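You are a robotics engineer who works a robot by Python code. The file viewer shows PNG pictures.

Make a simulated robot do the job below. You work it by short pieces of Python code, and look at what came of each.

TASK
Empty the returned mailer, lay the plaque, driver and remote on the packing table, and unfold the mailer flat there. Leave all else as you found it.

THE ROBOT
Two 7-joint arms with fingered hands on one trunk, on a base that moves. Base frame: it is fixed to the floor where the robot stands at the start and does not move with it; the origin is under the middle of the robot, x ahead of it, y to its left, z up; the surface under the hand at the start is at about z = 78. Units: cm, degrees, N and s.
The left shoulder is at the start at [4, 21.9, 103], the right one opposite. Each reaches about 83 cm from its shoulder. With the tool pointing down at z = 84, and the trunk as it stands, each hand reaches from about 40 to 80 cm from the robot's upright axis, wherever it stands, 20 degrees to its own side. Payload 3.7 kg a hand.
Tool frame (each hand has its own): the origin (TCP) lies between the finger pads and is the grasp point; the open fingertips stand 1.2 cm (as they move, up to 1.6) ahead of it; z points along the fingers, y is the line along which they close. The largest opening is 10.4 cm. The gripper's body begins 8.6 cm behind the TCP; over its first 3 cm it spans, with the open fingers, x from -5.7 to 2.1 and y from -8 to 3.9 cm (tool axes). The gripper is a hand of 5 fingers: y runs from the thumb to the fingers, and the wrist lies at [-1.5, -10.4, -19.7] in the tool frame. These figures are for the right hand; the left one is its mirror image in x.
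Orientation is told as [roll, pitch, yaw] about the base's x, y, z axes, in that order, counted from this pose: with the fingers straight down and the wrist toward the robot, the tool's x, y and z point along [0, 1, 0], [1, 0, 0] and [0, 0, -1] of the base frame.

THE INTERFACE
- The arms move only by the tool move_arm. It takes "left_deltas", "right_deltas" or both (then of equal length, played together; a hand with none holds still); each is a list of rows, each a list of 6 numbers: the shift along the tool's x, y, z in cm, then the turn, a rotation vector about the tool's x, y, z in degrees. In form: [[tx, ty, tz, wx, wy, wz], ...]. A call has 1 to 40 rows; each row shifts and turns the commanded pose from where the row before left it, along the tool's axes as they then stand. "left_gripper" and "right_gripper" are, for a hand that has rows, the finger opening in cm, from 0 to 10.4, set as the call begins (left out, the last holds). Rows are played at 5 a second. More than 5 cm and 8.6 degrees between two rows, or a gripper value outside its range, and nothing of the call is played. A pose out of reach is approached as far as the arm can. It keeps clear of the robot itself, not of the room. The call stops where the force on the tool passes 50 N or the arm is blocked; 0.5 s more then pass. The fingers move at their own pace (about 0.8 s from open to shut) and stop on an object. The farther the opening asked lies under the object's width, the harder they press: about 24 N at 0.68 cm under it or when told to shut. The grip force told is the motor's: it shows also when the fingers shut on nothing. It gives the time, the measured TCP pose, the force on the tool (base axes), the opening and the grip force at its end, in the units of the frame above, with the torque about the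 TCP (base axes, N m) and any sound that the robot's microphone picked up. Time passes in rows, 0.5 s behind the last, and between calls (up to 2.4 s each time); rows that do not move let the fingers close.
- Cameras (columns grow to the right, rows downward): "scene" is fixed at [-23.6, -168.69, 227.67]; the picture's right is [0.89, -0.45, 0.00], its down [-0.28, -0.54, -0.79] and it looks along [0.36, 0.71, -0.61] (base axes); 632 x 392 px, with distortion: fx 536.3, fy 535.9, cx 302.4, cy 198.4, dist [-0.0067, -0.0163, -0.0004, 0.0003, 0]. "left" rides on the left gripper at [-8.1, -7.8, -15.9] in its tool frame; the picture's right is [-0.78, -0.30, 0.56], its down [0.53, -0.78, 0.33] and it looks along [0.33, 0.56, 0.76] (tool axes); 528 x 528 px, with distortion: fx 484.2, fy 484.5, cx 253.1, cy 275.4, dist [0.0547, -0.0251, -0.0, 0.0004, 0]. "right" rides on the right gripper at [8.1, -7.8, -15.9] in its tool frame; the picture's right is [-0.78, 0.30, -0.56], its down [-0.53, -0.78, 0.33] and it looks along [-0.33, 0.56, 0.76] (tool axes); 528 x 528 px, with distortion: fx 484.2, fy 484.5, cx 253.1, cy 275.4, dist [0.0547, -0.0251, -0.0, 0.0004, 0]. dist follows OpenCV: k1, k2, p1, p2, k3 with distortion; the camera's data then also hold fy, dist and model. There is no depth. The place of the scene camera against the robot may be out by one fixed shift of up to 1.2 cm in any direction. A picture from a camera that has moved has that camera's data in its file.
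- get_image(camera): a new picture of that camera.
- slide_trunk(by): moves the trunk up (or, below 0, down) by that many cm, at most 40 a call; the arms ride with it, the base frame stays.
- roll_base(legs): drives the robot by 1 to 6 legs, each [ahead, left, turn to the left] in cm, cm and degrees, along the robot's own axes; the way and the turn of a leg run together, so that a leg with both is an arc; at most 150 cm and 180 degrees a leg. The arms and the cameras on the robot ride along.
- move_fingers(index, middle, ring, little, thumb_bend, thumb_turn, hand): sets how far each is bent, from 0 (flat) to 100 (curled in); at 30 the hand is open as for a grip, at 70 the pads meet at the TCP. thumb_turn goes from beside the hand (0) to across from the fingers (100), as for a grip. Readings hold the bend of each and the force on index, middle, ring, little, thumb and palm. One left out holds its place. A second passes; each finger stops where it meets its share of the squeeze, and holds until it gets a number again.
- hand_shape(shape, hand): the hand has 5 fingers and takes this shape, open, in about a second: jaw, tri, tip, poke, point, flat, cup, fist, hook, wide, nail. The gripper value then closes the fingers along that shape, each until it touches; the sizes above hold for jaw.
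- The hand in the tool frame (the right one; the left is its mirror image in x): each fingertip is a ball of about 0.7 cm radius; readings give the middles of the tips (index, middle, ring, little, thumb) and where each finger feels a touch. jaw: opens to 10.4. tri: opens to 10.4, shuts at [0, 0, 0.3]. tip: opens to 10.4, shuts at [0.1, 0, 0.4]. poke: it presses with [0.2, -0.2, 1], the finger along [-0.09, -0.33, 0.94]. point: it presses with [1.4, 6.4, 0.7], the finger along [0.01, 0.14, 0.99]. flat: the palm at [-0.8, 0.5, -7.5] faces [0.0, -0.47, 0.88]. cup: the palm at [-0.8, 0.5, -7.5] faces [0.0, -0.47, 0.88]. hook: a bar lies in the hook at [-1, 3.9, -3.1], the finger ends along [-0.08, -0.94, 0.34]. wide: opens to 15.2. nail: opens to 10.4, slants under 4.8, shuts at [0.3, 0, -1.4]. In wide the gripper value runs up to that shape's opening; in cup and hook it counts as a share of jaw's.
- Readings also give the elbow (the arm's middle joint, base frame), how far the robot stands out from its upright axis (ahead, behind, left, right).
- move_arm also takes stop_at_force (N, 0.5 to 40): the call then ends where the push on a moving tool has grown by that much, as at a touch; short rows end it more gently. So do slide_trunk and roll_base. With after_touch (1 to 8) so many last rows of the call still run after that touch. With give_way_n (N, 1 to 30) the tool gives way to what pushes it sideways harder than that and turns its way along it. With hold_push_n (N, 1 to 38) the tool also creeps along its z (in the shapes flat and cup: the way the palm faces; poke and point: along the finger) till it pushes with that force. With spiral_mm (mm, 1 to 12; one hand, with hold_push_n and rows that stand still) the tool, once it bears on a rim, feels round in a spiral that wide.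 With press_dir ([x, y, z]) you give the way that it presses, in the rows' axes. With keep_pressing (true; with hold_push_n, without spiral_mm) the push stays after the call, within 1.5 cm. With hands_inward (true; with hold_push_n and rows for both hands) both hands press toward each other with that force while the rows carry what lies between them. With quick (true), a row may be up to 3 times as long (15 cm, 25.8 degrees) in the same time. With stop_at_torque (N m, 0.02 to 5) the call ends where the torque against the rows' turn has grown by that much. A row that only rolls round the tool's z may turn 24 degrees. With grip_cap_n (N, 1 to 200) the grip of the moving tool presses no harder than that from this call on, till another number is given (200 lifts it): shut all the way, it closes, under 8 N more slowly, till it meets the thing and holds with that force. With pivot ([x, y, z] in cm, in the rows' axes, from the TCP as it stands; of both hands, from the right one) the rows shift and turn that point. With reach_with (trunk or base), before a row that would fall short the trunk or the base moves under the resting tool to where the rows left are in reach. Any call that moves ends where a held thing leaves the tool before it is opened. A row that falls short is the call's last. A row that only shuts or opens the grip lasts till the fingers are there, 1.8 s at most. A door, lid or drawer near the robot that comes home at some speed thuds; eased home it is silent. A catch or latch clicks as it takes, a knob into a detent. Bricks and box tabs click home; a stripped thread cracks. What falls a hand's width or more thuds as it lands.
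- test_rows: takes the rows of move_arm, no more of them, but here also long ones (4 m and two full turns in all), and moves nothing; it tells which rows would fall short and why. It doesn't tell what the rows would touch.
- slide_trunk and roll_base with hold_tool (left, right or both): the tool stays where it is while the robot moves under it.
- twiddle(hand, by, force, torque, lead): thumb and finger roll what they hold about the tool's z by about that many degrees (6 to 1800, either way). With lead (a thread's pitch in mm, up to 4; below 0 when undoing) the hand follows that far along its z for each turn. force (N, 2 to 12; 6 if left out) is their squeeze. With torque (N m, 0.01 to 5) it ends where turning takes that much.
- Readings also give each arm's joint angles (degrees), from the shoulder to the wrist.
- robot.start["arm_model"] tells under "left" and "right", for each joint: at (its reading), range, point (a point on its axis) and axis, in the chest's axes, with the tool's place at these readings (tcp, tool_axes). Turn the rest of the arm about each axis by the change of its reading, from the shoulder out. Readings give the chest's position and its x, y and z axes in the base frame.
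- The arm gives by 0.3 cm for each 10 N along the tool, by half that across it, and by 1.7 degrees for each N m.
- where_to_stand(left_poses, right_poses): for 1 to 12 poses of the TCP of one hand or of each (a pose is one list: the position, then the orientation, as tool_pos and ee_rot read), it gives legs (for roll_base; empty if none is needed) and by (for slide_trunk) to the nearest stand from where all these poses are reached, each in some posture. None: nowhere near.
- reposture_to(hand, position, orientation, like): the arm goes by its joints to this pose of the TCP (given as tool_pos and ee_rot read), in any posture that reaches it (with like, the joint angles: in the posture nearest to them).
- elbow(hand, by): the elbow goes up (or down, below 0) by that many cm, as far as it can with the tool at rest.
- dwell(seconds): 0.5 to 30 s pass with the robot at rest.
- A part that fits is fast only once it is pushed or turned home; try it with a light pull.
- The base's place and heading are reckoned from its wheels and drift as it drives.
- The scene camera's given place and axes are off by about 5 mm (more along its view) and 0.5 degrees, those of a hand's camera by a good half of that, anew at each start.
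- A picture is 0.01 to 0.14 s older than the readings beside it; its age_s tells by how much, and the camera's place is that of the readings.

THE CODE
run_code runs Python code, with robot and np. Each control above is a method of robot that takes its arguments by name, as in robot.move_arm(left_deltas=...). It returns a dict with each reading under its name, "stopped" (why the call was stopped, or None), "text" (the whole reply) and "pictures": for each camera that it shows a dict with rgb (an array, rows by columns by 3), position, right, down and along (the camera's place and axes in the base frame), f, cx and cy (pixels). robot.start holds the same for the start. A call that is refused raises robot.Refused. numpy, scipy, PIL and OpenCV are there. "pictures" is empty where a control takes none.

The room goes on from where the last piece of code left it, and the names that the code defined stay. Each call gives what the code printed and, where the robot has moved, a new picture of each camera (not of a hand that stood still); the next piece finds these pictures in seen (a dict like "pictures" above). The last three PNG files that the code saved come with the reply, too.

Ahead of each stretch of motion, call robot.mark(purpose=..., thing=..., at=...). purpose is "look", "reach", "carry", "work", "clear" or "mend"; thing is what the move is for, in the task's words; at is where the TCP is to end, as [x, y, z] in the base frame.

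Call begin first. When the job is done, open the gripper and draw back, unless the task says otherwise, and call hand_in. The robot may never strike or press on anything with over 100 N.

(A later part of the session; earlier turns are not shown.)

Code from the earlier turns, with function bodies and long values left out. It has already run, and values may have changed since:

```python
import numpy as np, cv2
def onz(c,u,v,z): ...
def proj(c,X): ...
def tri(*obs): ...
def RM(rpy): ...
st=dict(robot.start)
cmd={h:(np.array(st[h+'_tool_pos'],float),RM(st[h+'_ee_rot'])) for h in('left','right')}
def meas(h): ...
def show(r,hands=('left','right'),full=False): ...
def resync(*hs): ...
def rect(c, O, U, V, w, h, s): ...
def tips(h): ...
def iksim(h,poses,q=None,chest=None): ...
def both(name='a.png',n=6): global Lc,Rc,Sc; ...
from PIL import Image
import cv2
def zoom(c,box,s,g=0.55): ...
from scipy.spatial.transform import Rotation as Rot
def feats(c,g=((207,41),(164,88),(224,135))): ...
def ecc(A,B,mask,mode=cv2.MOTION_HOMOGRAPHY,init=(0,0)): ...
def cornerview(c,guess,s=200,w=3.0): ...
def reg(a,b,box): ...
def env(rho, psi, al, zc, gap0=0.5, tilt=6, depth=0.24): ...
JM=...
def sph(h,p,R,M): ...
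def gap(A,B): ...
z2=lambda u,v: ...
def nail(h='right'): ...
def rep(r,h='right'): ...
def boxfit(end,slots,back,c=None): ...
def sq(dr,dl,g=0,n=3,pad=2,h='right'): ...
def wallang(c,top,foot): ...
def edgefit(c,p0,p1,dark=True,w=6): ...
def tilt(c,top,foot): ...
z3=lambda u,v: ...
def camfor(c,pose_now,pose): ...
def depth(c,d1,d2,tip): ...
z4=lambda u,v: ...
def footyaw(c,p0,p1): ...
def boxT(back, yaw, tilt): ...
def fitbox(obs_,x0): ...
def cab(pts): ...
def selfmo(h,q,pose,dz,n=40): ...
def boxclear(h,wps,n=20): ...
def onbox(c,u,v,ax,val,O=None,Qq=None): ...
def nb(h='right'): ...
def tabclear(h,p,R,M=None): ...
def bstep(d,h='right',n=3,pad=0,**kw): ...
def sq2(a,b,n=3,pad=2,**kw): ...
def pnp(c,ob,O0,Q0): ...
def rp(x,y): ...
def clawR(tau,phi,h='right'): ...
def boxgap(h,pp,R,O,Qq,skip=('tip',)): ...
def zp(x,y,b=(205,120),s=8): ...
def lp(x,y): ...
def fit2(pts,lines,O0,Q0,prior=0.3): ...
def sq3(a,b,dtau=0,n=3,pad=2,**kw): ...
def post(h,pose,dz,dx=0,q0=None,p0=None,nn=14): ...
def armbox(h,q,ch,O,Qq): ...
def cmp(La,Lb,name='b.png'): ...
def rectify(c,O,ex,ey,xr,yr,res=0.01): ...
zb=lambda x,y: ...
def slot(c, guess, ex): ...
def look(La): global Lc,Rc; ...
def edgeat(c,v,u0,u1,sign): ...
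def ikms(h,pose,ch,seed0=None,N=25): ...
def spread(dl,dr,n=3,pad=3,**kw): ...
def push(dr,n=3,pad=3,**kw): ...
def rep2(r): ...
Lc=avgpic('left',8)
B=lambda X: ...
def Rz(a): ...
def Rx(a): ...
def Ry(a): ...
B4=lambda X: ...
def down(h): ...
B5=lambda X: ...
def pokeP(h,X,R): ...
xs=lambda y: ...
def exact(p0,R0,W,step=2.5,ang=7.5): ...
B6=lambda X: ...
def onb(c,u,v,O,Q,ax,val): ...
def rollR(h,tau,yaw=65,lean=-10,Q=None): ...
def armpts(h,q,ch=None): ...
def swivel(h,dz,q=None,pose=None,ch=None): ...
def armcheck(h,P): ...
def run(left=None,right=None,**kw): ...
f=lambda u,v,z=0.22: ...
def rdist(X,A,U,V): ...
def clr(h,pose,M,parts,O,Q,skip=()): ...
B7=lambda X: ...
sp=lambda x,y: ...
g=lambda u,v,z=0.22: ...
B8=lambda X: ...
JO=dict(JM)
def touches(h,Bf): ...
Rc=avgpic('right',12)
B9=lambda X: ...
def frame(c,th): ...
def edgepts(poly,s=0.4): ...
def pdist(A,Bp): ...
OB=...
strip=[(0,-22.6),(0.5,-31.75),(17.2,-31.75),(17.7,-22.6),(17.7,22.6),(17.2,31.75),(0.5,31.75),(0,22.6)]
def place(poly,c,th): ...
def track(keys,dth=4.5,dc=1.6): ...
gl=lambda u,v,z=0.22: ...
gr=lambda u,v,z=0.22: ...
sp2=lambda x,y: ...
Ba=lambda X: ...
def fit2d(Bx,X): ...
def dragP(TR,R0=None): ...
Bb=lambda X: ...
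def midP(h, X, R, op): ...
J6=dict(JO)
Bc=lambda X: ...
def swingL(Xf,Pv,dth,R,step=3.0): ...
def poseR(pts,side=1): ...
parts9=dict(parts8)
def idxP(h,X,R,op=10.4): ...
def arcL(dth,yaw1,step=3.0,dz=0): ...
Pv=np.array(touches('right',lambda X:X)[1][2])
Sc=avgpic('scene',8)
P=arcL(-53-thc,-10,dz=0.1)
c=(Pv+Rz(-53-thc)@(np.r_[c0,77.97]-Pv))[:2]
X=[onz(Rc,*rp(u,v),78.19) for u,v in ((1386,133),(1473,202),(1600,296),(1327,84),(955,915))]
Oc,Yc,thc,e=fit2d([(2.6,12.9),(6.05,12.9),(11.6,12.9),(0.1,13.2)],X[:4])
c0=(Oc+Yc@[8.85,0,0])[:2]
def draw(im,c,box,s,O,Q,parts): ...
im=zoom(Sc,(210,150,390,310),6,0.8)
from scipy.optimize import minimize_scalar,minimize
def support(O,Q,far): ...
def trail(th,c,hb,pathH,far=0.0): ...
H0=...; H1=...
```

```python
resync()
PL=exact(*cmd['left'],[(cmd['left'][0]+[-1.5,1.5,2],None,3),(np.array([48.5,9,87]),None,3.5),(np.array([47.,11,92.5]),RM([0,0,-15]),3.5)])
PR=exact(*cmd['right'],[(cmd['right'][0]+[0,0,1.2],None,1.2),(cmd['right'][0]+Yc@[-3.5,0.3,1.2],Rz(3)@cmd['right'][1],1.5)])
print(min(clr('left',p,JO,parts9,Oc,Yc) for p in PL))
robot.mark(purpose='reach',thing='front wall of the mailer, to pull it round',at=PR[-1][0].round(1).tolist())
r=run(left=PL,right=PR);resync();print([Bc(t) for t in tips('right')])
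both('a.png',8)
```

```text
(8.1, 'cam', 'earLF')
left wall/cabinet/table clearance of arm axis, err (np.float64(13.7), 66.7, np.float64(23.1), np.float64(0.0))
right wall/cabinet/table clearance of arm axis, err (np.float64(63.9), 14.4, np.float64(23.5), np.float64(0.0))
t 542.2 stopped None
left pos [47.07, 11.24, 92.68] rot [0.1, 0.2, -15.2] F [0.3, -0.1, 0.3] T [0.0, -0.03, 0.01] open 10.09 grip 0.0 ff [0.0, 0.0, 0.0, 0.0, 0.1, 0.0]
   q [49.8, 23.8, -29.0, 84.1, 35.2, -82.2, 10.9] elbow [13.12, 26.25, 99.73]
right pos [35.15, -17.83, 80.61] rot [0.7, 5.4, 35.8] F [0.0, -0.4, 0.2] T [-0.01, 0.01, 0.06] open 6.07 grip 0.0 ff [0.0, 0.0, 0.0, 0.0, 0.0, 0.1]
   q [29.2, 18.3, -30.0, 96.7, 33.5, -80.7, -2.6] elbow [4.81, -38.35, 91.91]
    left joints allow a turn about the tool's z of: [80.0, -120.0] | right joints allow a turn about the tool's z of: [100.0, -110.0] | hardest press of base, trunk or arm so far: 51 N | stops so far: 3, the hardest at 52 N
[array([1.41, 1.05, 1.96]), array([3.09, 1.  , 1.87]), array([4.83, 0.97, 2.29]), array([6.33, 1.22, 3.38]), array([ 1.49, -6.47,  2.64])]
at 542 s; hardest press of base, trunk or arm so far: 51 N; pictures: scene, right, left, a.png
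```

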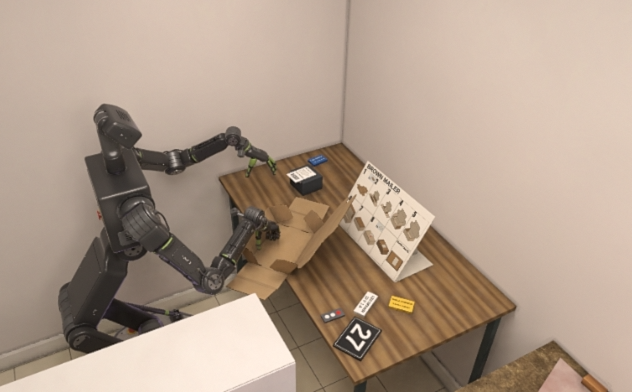

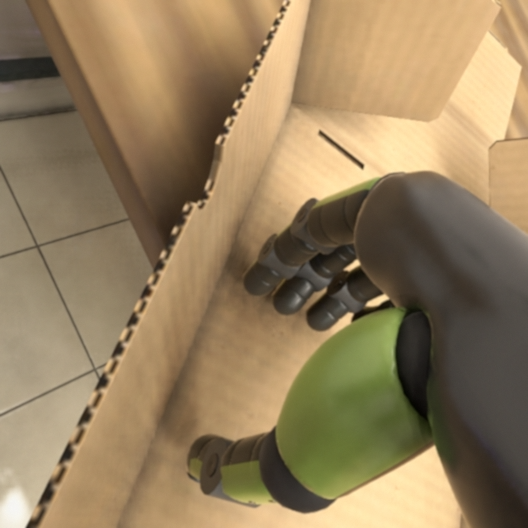

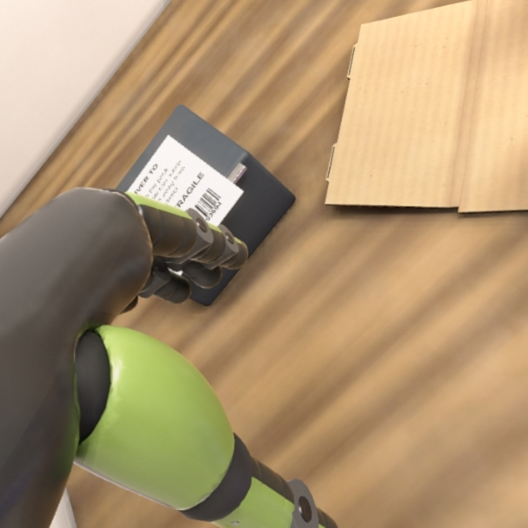

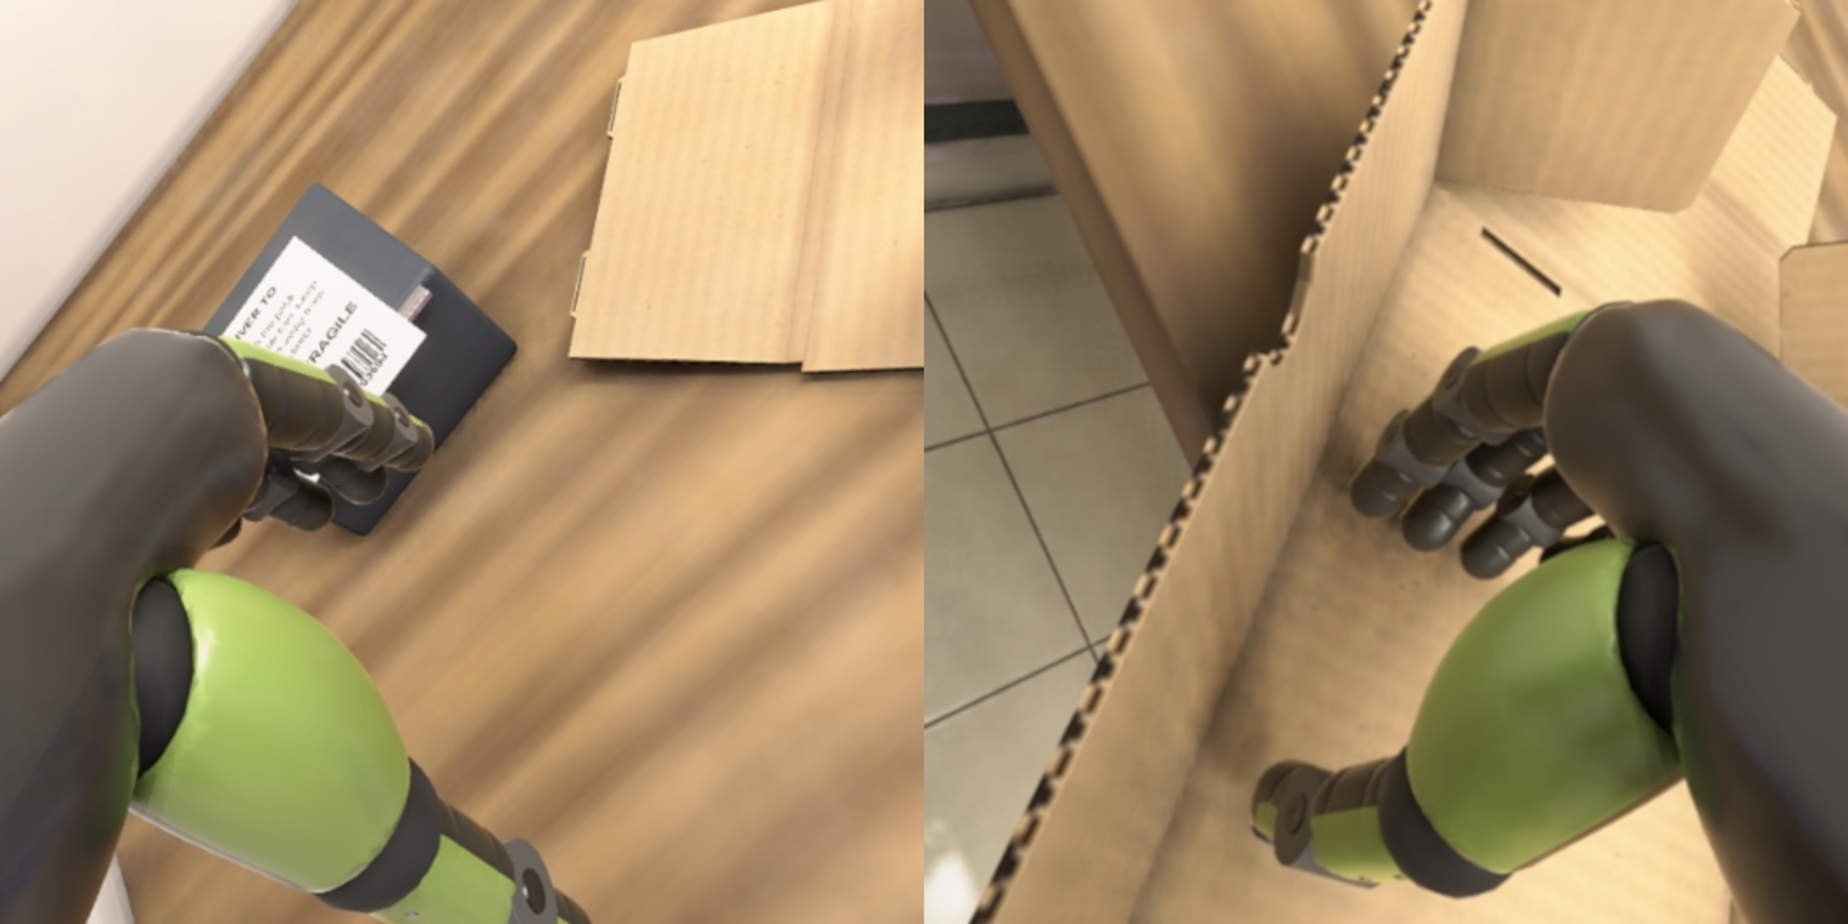

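```python
def pullR(H,th,z=1.35):
    R=Rz(th+88)@RM([0.5,5,0]);t=np.array(st['right_fingertips'][0]);return (np.r_[H,77.97+z]-R@t,R)
hb=np.array([0.3,1.5]);H0=(Oc+Yc@[*hb,0])[:2];Of,Qf=frame((42.8,-9.6),-80);H1=(Of+Qf@[*hb,0])[:2]
s=np.linspace(0,1,17)[1:];nrm=np.array([(H1-H0)[1],-(H1-H0)[0]])/np.linalg.norm(H1-H0);PH=H0+np.outer(s,H1-H0)-np.outer(4*s*(1-s)*0.4,nrm)
o=trail(thc,c0,hb,PH,0.04);print([(round(t),pdist(place(strip,c,t),OB['printer']),pdist(place(strip,c,t),OB['card'])) for t,c in o[1::2]])
P=[pullR(H0+Yc[:2,0]*0.3,thc)]+[pullR(H,t) for H,(t,c) in zip(PH[:7],o[:7])]
robot.mark(purpose='carry',thing='mailer, turned so that its lid has room on the table',at=pullR(H1,-80)[0].round(1).tolist())
r=run(right=P,pad=1);print(o[6],touches('right',lambda X:(X-[0,0,77.97]).round(2)))
both('a.png',8)
```

```text
[(-55, 2.2, 3.5), (-59, 1.2, 2.9), (-63, 1.4, 2.4), (-67, 1.7, 2.1), (-71, 2.0, 1.8), (-74, 2.2, 1.6), (-78, 2.5, 1.6), (-81, 2.7, 1.6)]
right wall/cabinet/table clearance of arm axis, err (np.float64(54.5), 15.7, np.float64(23.2), np.float64(0.001))
t 544.9 stopped None
left pos [47.05, 11.29, 92.63] rot [0.1, 0.2, -15.2] F [0.5, 0.6, -0.1] T [0.02, 0.0, 0.0] open 10.09 grip 0.1 ff [0.0, 0.0, 0.1, 0.1, 0.0, 0.0]
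   q [49.8, 23.8, -29.0, 84.1, 35.2, -82.3, 10.9] elbow [13.12, 26.25, 99.73]
right pos [36.17, -10.22, 79.87] rot [0.5, 5.4, 23.2] F [0.3, -0.1, 0.2] T [0.03, -0.01, 0.01] open 6.07 grip 0.0 ff [0.1, 0.0, 0.0, 0.0, 0.1, 0.1]
   q [34.0, 10.4, -41.4, 91.5, 20.5, -79.9, 19.6] elbow [7.5, -33.79, 92.57]
    right joints allow a turn about the tool's z of: [80.0, -100.0] | hardest press of base, trunk or arm so far: 51 N | stops so far: 3, the hardest at 52 N
(np.float64(-65.25259132560345), array([ 41.64, -16.58])) []
at 545 s; hardest press of base, trunk or arm so far: 51 N; pictures: scene, right, a.png
```

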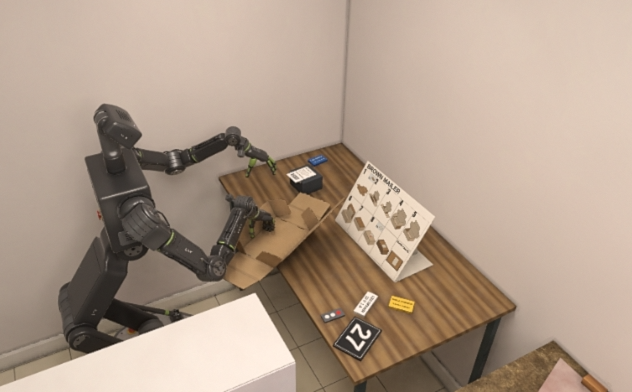

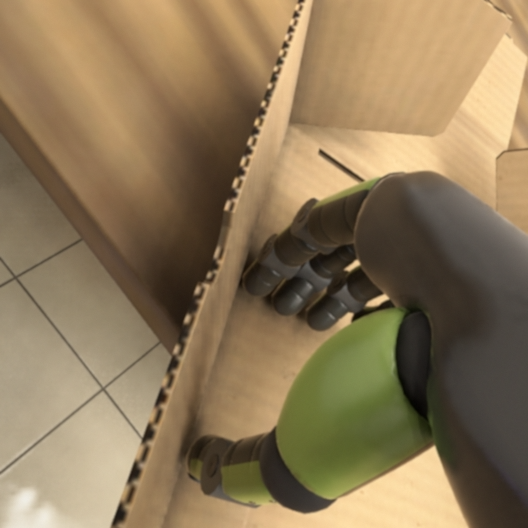

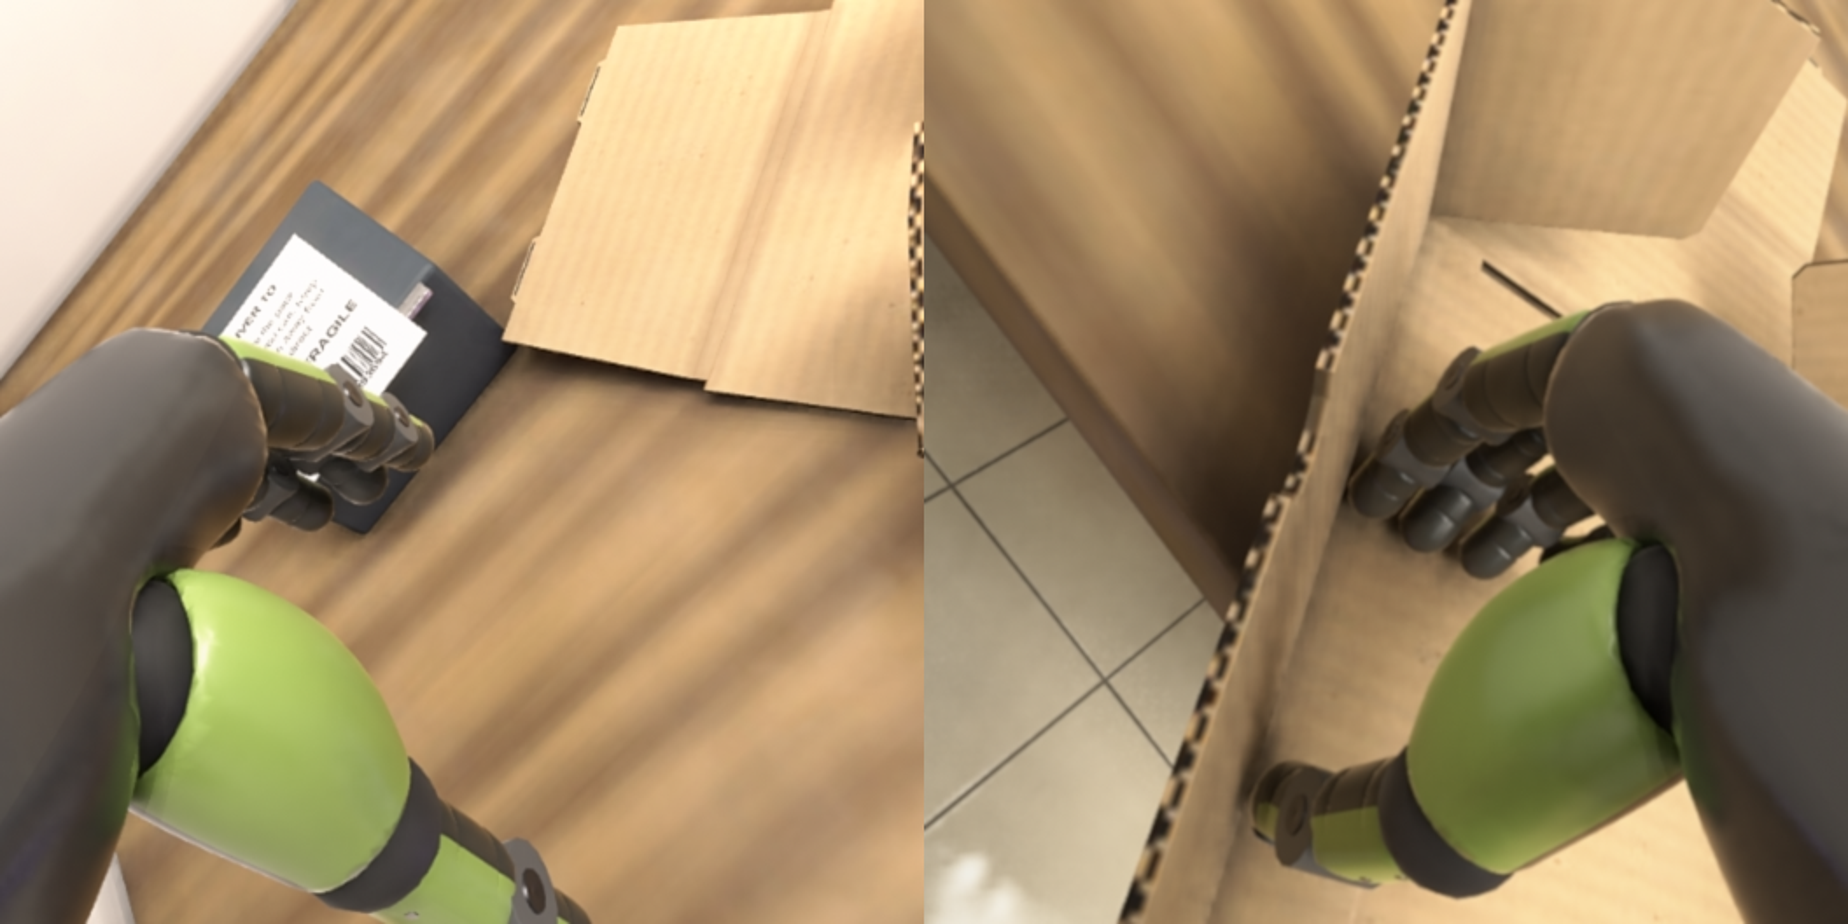

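```python
import inspect
both('a.png')
```

```text
at 545 s; hardest press of base, trunk or arm so far: 51 N; pictures: a.png
```

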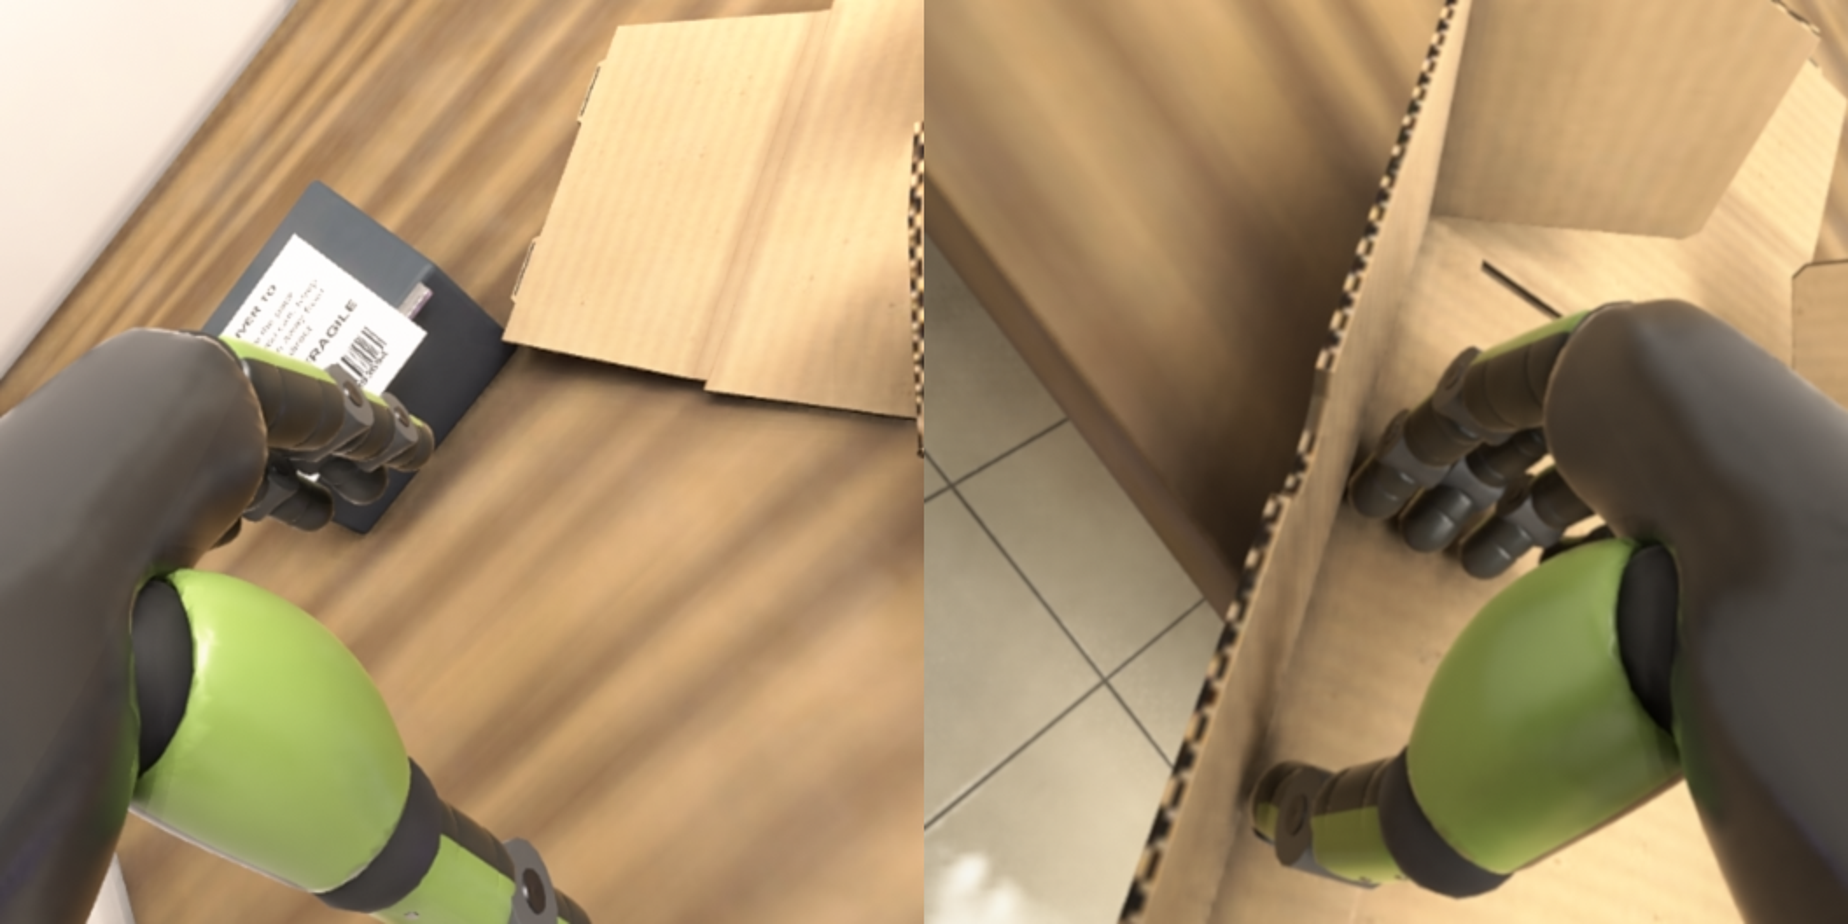

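```python
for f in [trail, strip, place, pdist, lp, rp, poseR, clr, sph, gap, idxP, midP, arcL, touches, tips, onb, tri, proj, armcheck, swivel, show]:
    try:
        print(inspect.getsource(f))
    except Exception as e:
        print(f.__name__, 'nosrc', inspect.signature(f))
print(PH); print(OB); print(parts9)
Image.fromarray(zoom(Sc,(180,40,560,300),4,0.8)).save('s.png')
Image.fromarray(rect(Sc,(110,45,78.1),(0,-1,0),(-1,0,0),140,105,9)).save('t.png')
```

```text
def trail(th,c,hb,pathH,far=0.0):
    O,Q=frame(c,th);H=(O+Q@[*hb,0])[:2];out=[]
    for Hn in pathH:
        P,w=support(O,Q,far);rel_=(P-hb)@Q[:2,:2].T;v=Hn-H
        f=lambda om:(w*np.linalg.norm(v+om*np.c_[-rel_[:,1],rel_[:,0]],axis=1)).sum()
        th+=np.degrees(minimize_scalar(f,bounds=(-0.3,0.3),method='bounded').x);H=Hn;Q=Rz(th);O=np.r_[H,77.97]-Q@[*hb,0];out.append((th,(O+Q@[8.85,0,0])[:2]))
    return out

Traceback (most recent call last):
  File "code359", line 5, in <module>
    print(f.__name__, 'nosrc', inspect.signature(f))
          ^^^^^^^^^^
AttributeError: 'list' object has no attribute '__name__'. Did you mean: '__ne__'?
at 545 s; hardest press of base, trunk or arm so far: 51 N; pictures: none, as the robot has not moved
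```

```python
print(strip);print(np.round(PH,2)); print(OB); print(parts9)
Image.fromarray(zoom(Sc,(180,40,560,300),4,0.8)).save('s.png')
Image.fromarray(rect(Sc,(110,45,78.1),(0,-1,0),(-1,0,0),140,105,9)).save('t.png')
```

```text
[(0, -22.6), (0.5, -31.75), (17.2, -31.75), (17.7, -22.6), (17.7, 22.6), (17.2, 31.75), (0.5, 31.75), (0, 22.6)]
[[ 37.69 -13.25]
 [ 37.95 -12.39]
 [ 38.22 -11.54]
 [ 38.51 -10.7 ]
 [ 38.8   -9.86]
 [ 39.1   -9.02]
 [ 39.42  -8.19]
 [ 39.75  -7.36]
 [ 40.09  -6.54]
 [ 40.44  -5.72]
 [ 40.8   -4.91]
 [ 41.18  -4.1 ]
 [ 41.56  -3.3 ]
 [ 41.96  -2.5 ]
 [ 42.37  -1.71]
 [ 42.79  -0.92]]
{'printer': [(64.97, 5.66), (78, 6.9), (76.9, 18.6), (63.82, 17.33)], 'card': [(69.8, -15.6), (72.8, -58), (92, -56.6), (88.8, -14.3)], 'goods': [(38, -58), (61, -57.8), (61, -85), (36, -85)]}
{'front': ((0.1, -13, 0), (0, 26, 0), (-4.5, 0, 7.8)), 'back': ((17.6, -13, 0), (0, 26, 0), (4.9, 0, 7.6)), 'lid': ((22.5, -20.3, 7.6), (0, 40.6, 0), (9.3, 0, 14.3)), 'lflap': ((31.8, -11.5, 21.9), (0, 23, 0), (4, 0, 6.3)), 'earLF': ((0.1, 13, 0.3), (7.2, 2.0, 4.2), (-4.4, 0, 7.5)), 'earLB': ((17.6, 13, 0.3), (-6.3, 2.9, 4.2), (4.8, 0, 7.3)), 'earRF': ((0.1, -13, 0.3), (7.1, -2.5, 4.1), (-4.4, 0, 7.5)), 'earRB': ((17.6, -13, 0.3), (-6.0, -4.5, 3.9), (4.8, 0, 7.3))}
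at 545 s; hardest press of base, trunk or arm so far: 51 N; pictures: s.png, t.png
```

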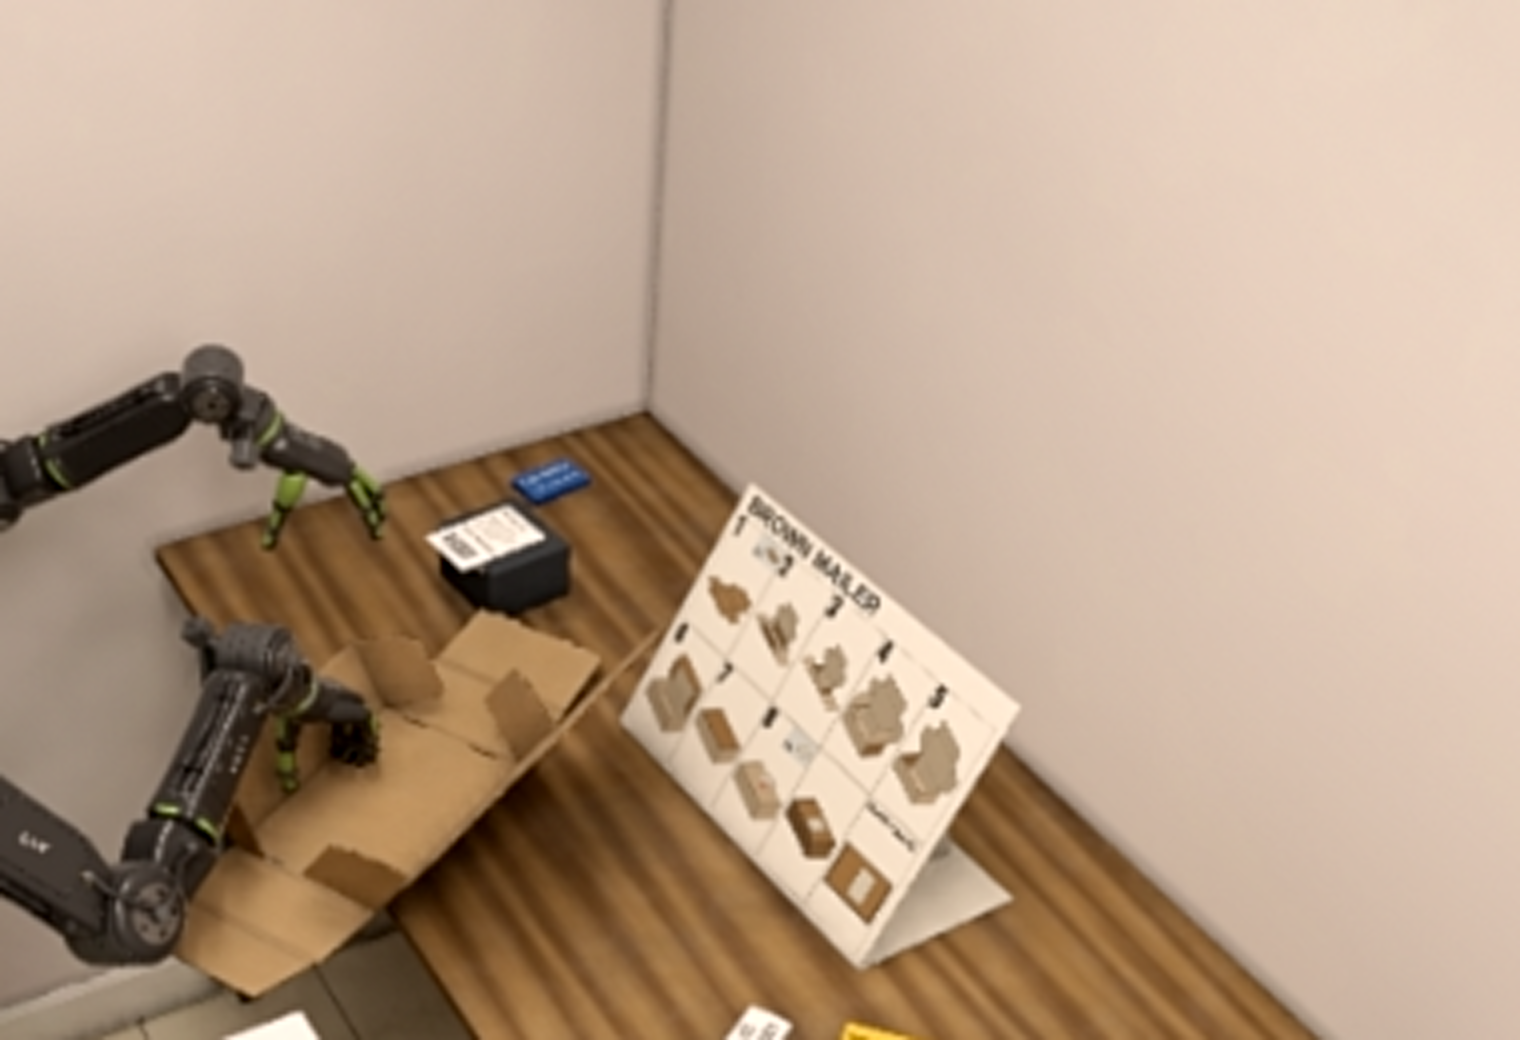

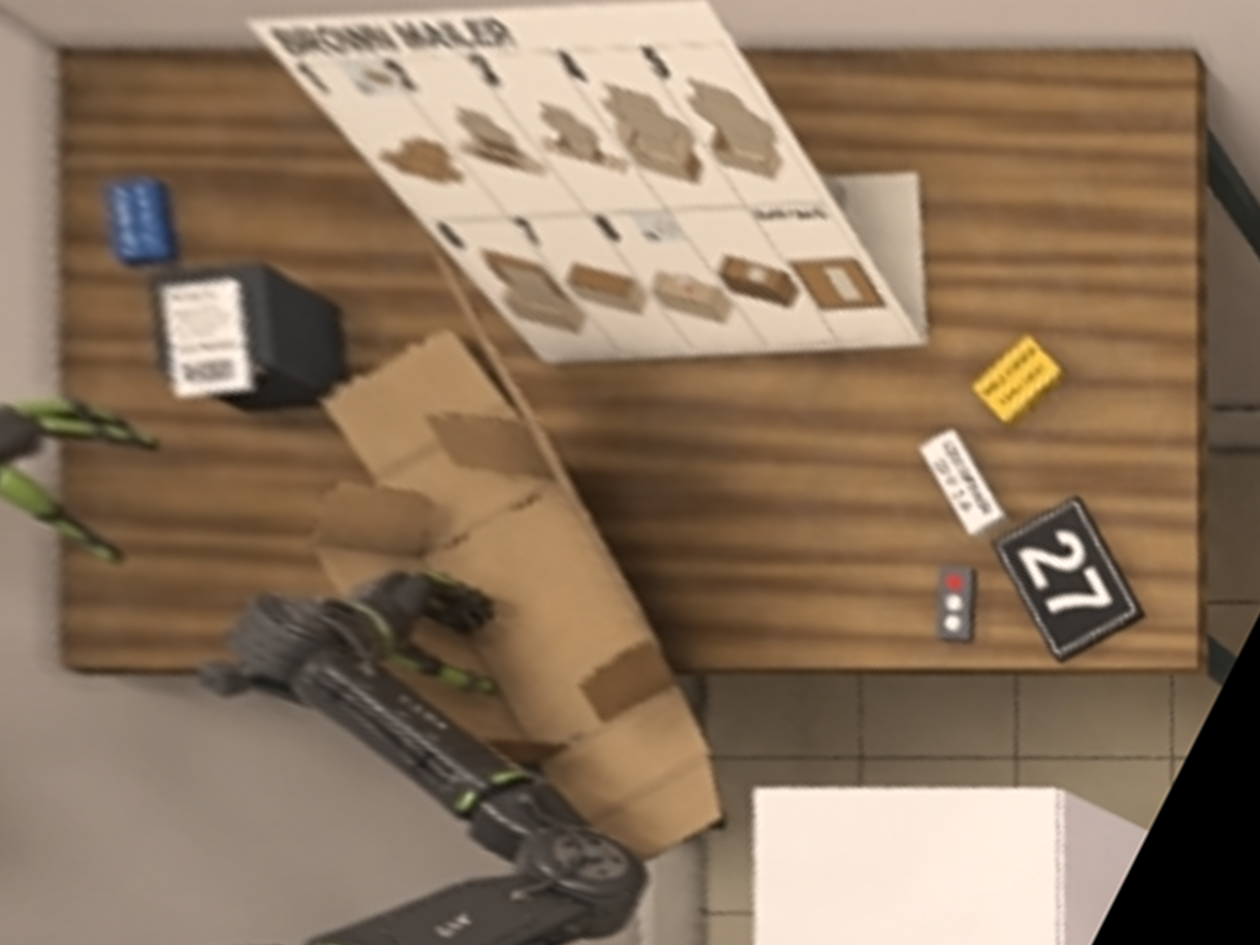

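```python
sp=lambda x,y:(180+(x+0.5)/4-0.5,40+(y+0.5)/4-0.5)
print('front corner',tri((Lc,*lp(503,342)),(Sc,*sp(480,610))))
print('back corner',tri((Lc,*lp(617,26)),(Sc,*sp(601,657))))
for nm,p in (('c1 front',(706,389)),('c1 back',(832,8)),('printer',(517,347))):
    print(nm,[onz(Lc,*lp(*p),z).round(2) for z in (77.97,78.3,78.8)])
print('slot start',onz(Rc,*rp(1483,264),78.19).round(2),'slot pt',onz(Rc,*rp(1558,315),78.19).round(2),'corner',onz(Rc,*rp(1425,220),78.19).round(2))
print(tips('right').round(2))
print(st['right_finger forces'],st['right_force'])
Image.fromarray(zoom(Lc,(240,140,360,260),8,0.8)).save('z.png')
Image.fromarray(zoom(Sc,(240,170,360,300),8,0.8)).save('s.png')
```

```text
front corner (array([63.51,  5.99, 80.54]), [0.27, 0.27])
back corner (array([71.45, -8.04, 80.71]), [0.29, 0.29])
c1 front [array([55.64,  1.83, 77.97]), array([55.44,  1.87, 78.3 ]), array([55.14,  1.93, 78.8 ])]
c1 back [array([ 64.38, -13.52,  77.97]), array([ 64.08, -13.31,  78.3 ]), array([ 63.64, -13.  ,  78.8 ])]
printer [array([64.64,  5.7 , 77.97]), array([64.35,  5.69, 78.3 ]), array([63.9 ,  5.69, 78.8 ])]
slot start [48.82 -4.94 78.19] slot pt [50.49 -7.76 78.19] corner [47.74 -2.81 78.19]
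[[ 39.32  -8.28  79.19]
 [ 40.02  -9.81  79.11]
 [ 40.77 -11.38  79.53]
 [ 41.66 -12.6   80.63]
 [ 32.63 -11.71  79.87]]
[0.1, 0.0, 0.0, 0.0, 0.1, 0.1] [0.3, -0.1, 0.2]
at 545 s; hardest press of base, trunk or arm so far: 51 N; pictures: z.png, s.png
```

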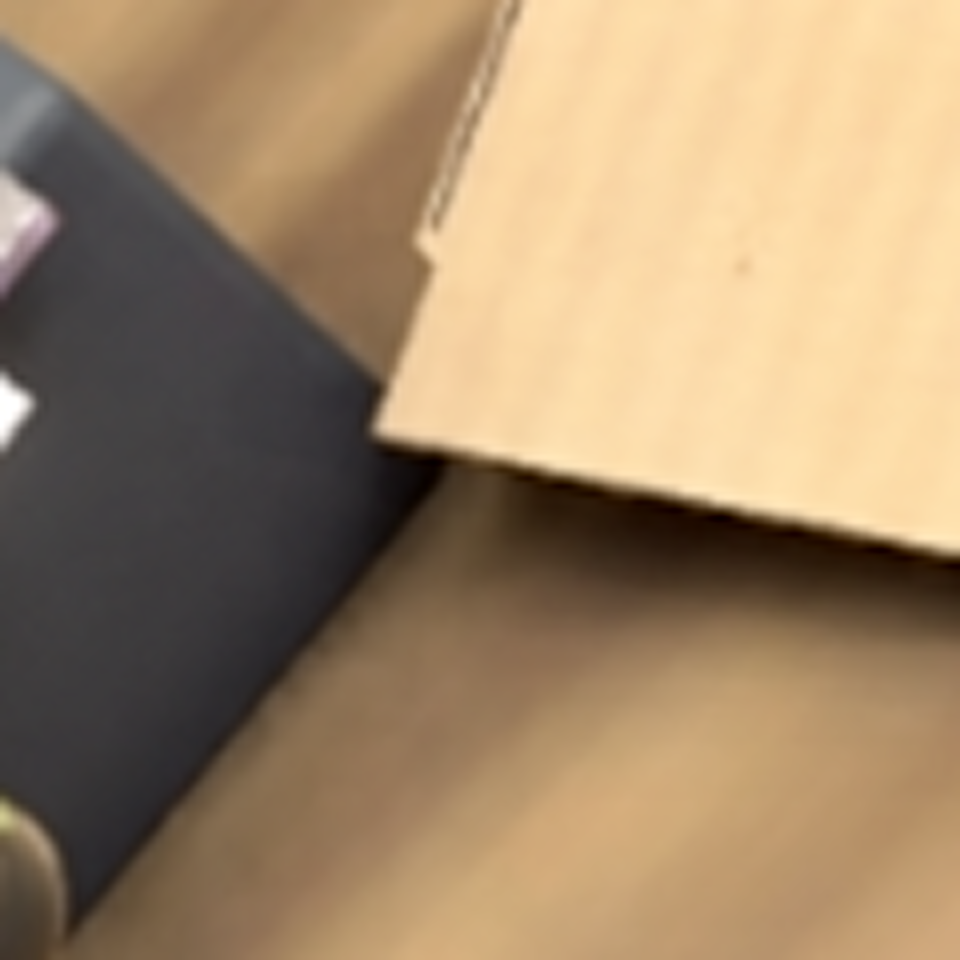

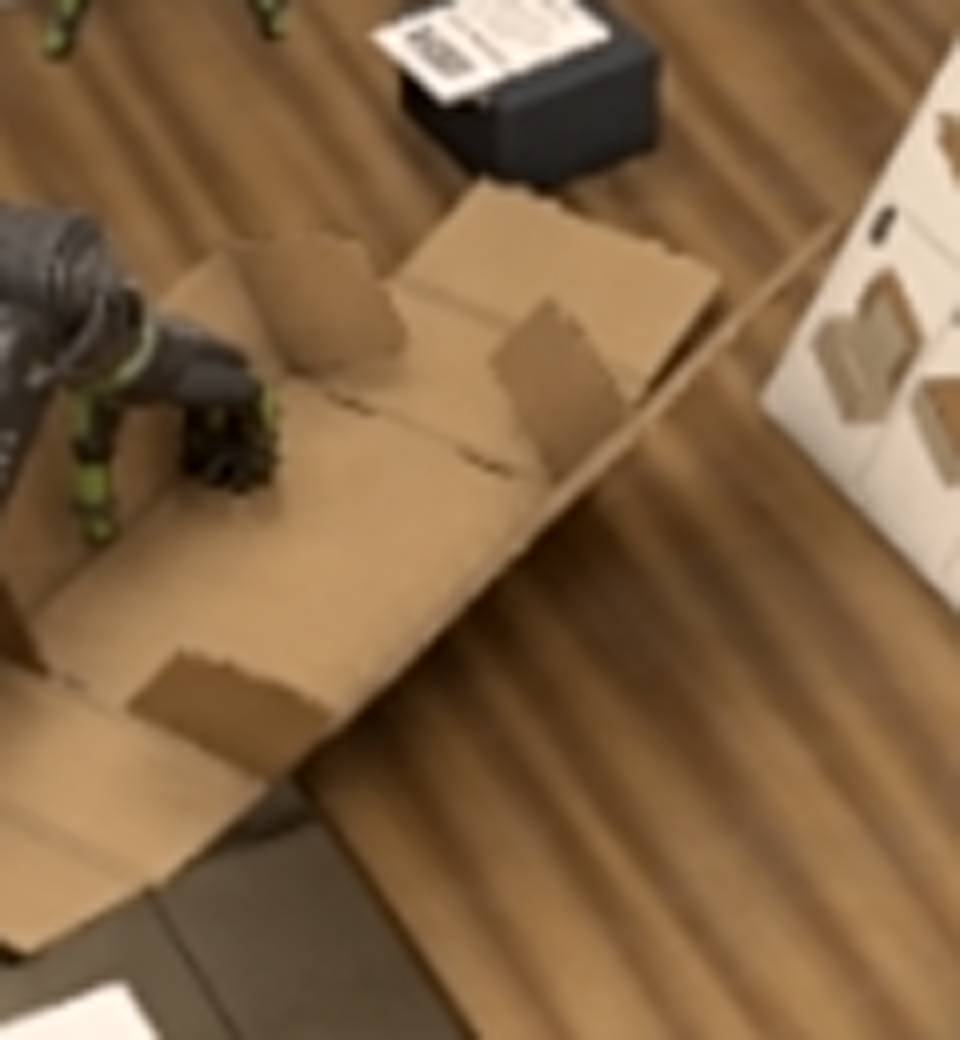

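```python
thc=-60.5;Yc=Rz(thc);Oc=np.array([36.32,-9.03,77.97]);Bc=lambda X:(Yc.T@(np.array(X)-Oc)).round(2)
print('wall top pts',[onb(Rc,*rp(*p),Oc,Yc,2,7.75) for p in ((1450,3),(1395,155),(1325,350),(1245,580),(1185,760),(1122,920))])
print('wall top far corner',tri((Lc,*lp(919,455)),(Sc,240+228/8,170+252/8)),Bc(tri((Lc,*lp(919,455)),(Sc,240+228/8,170+252/8))[0]))
def wallP(O,Q,lean,s,y,pitch,roll=0,yaw=0):
    X=O+Q@[-s*np.sin(np.radians(lean)),y,0.15+s*np.cos(np.radians(lean))]
    return X,Q@Rz(yaw)@Ry(-pitch)@Rx(roll)@RM([0,0,0])
Ot,Qt=frame((42.8,-9.6),-80)
for pitch in (15,25):
  for roll in (0,15):
    g=wallP(Oc,Yc,30,6.8,6,pitch,roll);pre=(g[0]-g[1][:,2]*5,g[1]);e=wallP(Ot,Qt,30,6.8,6,pitch,roll)
    P=exact(*meas('left'),[pre,g,e]);o_=iksim('left',P)
    print(pitch,roll,'g',g[0].round(1),'e',e[0].round(1),armcheck('left',P),o_[-1][0].round(),o_[-1][1].round(),gap(sph('left',*g,J6),sph('right',*meas('right'),J6)))
```

```text
wall top pts [array([-3.94, 10.54,  7.75]), array([-3.98,  6.07,  7.75]), array([-4.01,  1.56,  7.75]), array([-4.  , -2.48,  7.75]), array([-3.95, -4.94,  7.75]), array([-4.02, -6.78,  7.75])]
wall top far corner (array([45.74,  0.68, 85.22]), [0.26, 0.26]) [-3.81 12.98  7.25]
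15 0 g [39.9 -3.1 84. ] e [46.6  3.5 84. ] (np.float64(12.7), 66.8, np.float64(21.7), np.float64(0.001)) [ 57.  15. -32.  41.  85. -76. -78.] [ 16.  22. 102.] [(-0.3, 'i', 'iP'), (0.2, 'iP', 'iM'), (1.3, 'm', 'iP')]
15 15 g [39.9 -3.1 84. ] e [46.6  3.5 84. ] (np.float64(11.6), 63.3, np.float64(21.8), np.float64(0.0)) [ 48.  25. -40.  64.  86. -59. -73.] [12. 27. 99.] [(-0.9, 'iP', 'iM'), (-0.2, 'i', 'iP'), (1.3, 'cam', 'cam')]
25 0 g [39.9 -3.1 84. ] e [46.6  3.5 84. ] (np.float64(11.7), 68.6, np.float64(19.2), np.float64(0.001)) [ 55.  15. -28.  36.  94. -76. -87.] [ 16.  22. 101.] [(0.2, 'i', 'iP'), (0.8, 'iP', 'iM'), (1.5, 'm', 'iP')]
25 15 g [39.9 -3.1 84. ] e [46.6  3.5 84. ] (np.float64(9.9), 65.1, np.float64(19.2), np.float64(0.0)) [ 45.  26. -38.  61.  99. -56. -84.] [11. 27. 98.] [(-0.2, 'iP', 'iM'), (0.2, 'i', 'iP'), (1.8, 'm', 'iP')]
at 545 s; hardest press of base, trunk or arm so far: 51 N; pictures: none, as the robot has not moved
```

```python
def wallP(O,Q,lean,s,y,pitch,roll=0,yaw=0):
    X=O+Q@[0.1-s*np.sin(np.radians(lean)),y,0.15+s*np.cos(np.radians(lean))]
    return X,Q@Rz(yaw)@Ry(-pitch)@Rx(roll)@RM([0,0,0])
def JX(op):
    A,Bm,a,b=(JM,J6,0.6,6.2) if op<6.2 else (J6,JO,6.2,10.4);f=(op-a)/(b-a)
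    return {k:(tuple((1-f)*np.array(A[k][0])+f*np.array(Bm[k][0])),A[k][1]) for k in A}
def partsF(fl=28.5,bl=33,eLF=15,eRF=18,eLB=21,eRB=32,lid=True):
    d={};s,c=np.sin(np.radians(fl)),np.cos(np.radians(fl));u=np.array([-s,0,c]);n=np.array([c,0,s]);A=np.array([0.1,0,0.15])
    d['front']=(A+[0,-13,0],np.array([0,26.,0]),u*8.6)
    for nm,sg,e in (('earLF',1,eLF),('earRF',-1,eRF)):
        d[nm]=(A+[0,13*sg,0]+u*0.2,8.6*(n*np.cos(np.radians(e))+np.array([0,sg,0])*np.sin(np.radians(e))),u*8.4)
    s,c=np.sin(np.radians(bl)),np.cos(np.radians(bl));u=np.array([s,0,c]);n=np.array([-c,0,s]);A=np.array([17.6,0,0.15])
    d['back']=(A+[0,-13,0],np.array([0,26.,0]),u*9)
    for nm,sg,e in (('earLB',1,eLB),('earRB',-1,eRB)):
        d[nm]=(A+[0,13*sg,0]+u*0.2,8.6*(n*np.cos(np.radians(e))+np.array([0,sg,0])*np.sin(np.radians(e))),u*8.4)
    if lid:
        d['lid']=(A+u*9+[0,-20.3,0],np.array([0,40.6,0]),u*17.1);d['lflap']=(A+u*26.1+[0,-11.5,0],np.array([0,23.,0]),u*7.5)
    return d
pc=partsF()
g=wallP(Oc,Yc,28.5,6.7,5.5,27,3);pre=(g[0]-g[1][:,2]*4.5,g[1])
p0,R0=meas('left')
mid=(Oc+Yc@[-9.5,10.5,14],Rot.from_matrix(R0).as_matrix()@Rot.from_rotvec(Rot.from_matrix(R0.T@g[1]).as_rotvec()*0.65).as_matrix())
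PL=exact(p0,R0,[(mid[0],mid[1],3),(pre[0],pre[1],2.5)])
pr,Rr=meas('right');PRt=exact(pr,Rr,[(pr+Yc@[3,0,0.6],Rr,0.6)])
for i,p in enumerate(PL+exact(*pre,[(g[0],g[1],1.5)])):
    M=JX(10.4 if i<2 else 6 if i<4 else 4)
    print(i,Bc(p[0]),clr('left',p,M,pc,Oc,Yc),gap(sph('left',*p,M),sph('right',*PRt[min(i,len(PRt)-1)],J6))[0])
print(armcheck('left',PL),len(PRt))
im=zoom(Sc,(220,150,400,300),7,0.8);draw(im,Sc,(220,150,400,300),7,Oc,Yc,pc);Image.fromarray(im).save('s.png')
```

```text
0 [-11.82  17.58  14.53] (9.7, 'i', 'earLF') (12.2, 'cam', 'cam')
1 [-11.24  15.81  14.4 ] (8.0, 'i', 'earLF') (11.3, 'cam', 'cam')
2 [-10.66  14.04  14.26] (6.9, 'i', 'earLF') (10.8, 'cam', 'cam')
3 [-10.08  12.27  14.13] (6.4, 'i', 'earLF') (10.8, 'cam', 'cam')
4 [-9.5 10.5 14. ] (6.4, 'i', 'front') (10.9, 'i', 'iM')
5 [-8.41  9.19 13.01] (5.2, 'i', 'front') (9.3, 'i', 'iM')
6 [-7.32  7.88 12.02] (4.1, 'i', 'front') (7.4, 'i', 'iM')
7 [-6.23  6.57 11.03] (3.2, 'i', 'front') (5.7, 'i', 'iM')
8 [-5.14  5.26 10.04] (2.7, 'i', 'front') (4.1, 'i', 'iM')
9 [-4.46  5.34  8.71] (1.9, 't', 'front') (3.6, 'i', 'iM')
10 [-3.78  5.42  7.37] (1.9, 'i', 'front') (3.4, 'i', 'iP')
11 [-3.1   5.5   6.04] (1.9, 'i', 'front') (2.5, 'i', 'iP')
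(np.float64(10.3), 69.3, np.float64(23.5), np.float64(0.0)) 6
at 545 s; hardest press of base, trunk or arm so far: 51 N; pictures: s.png
```

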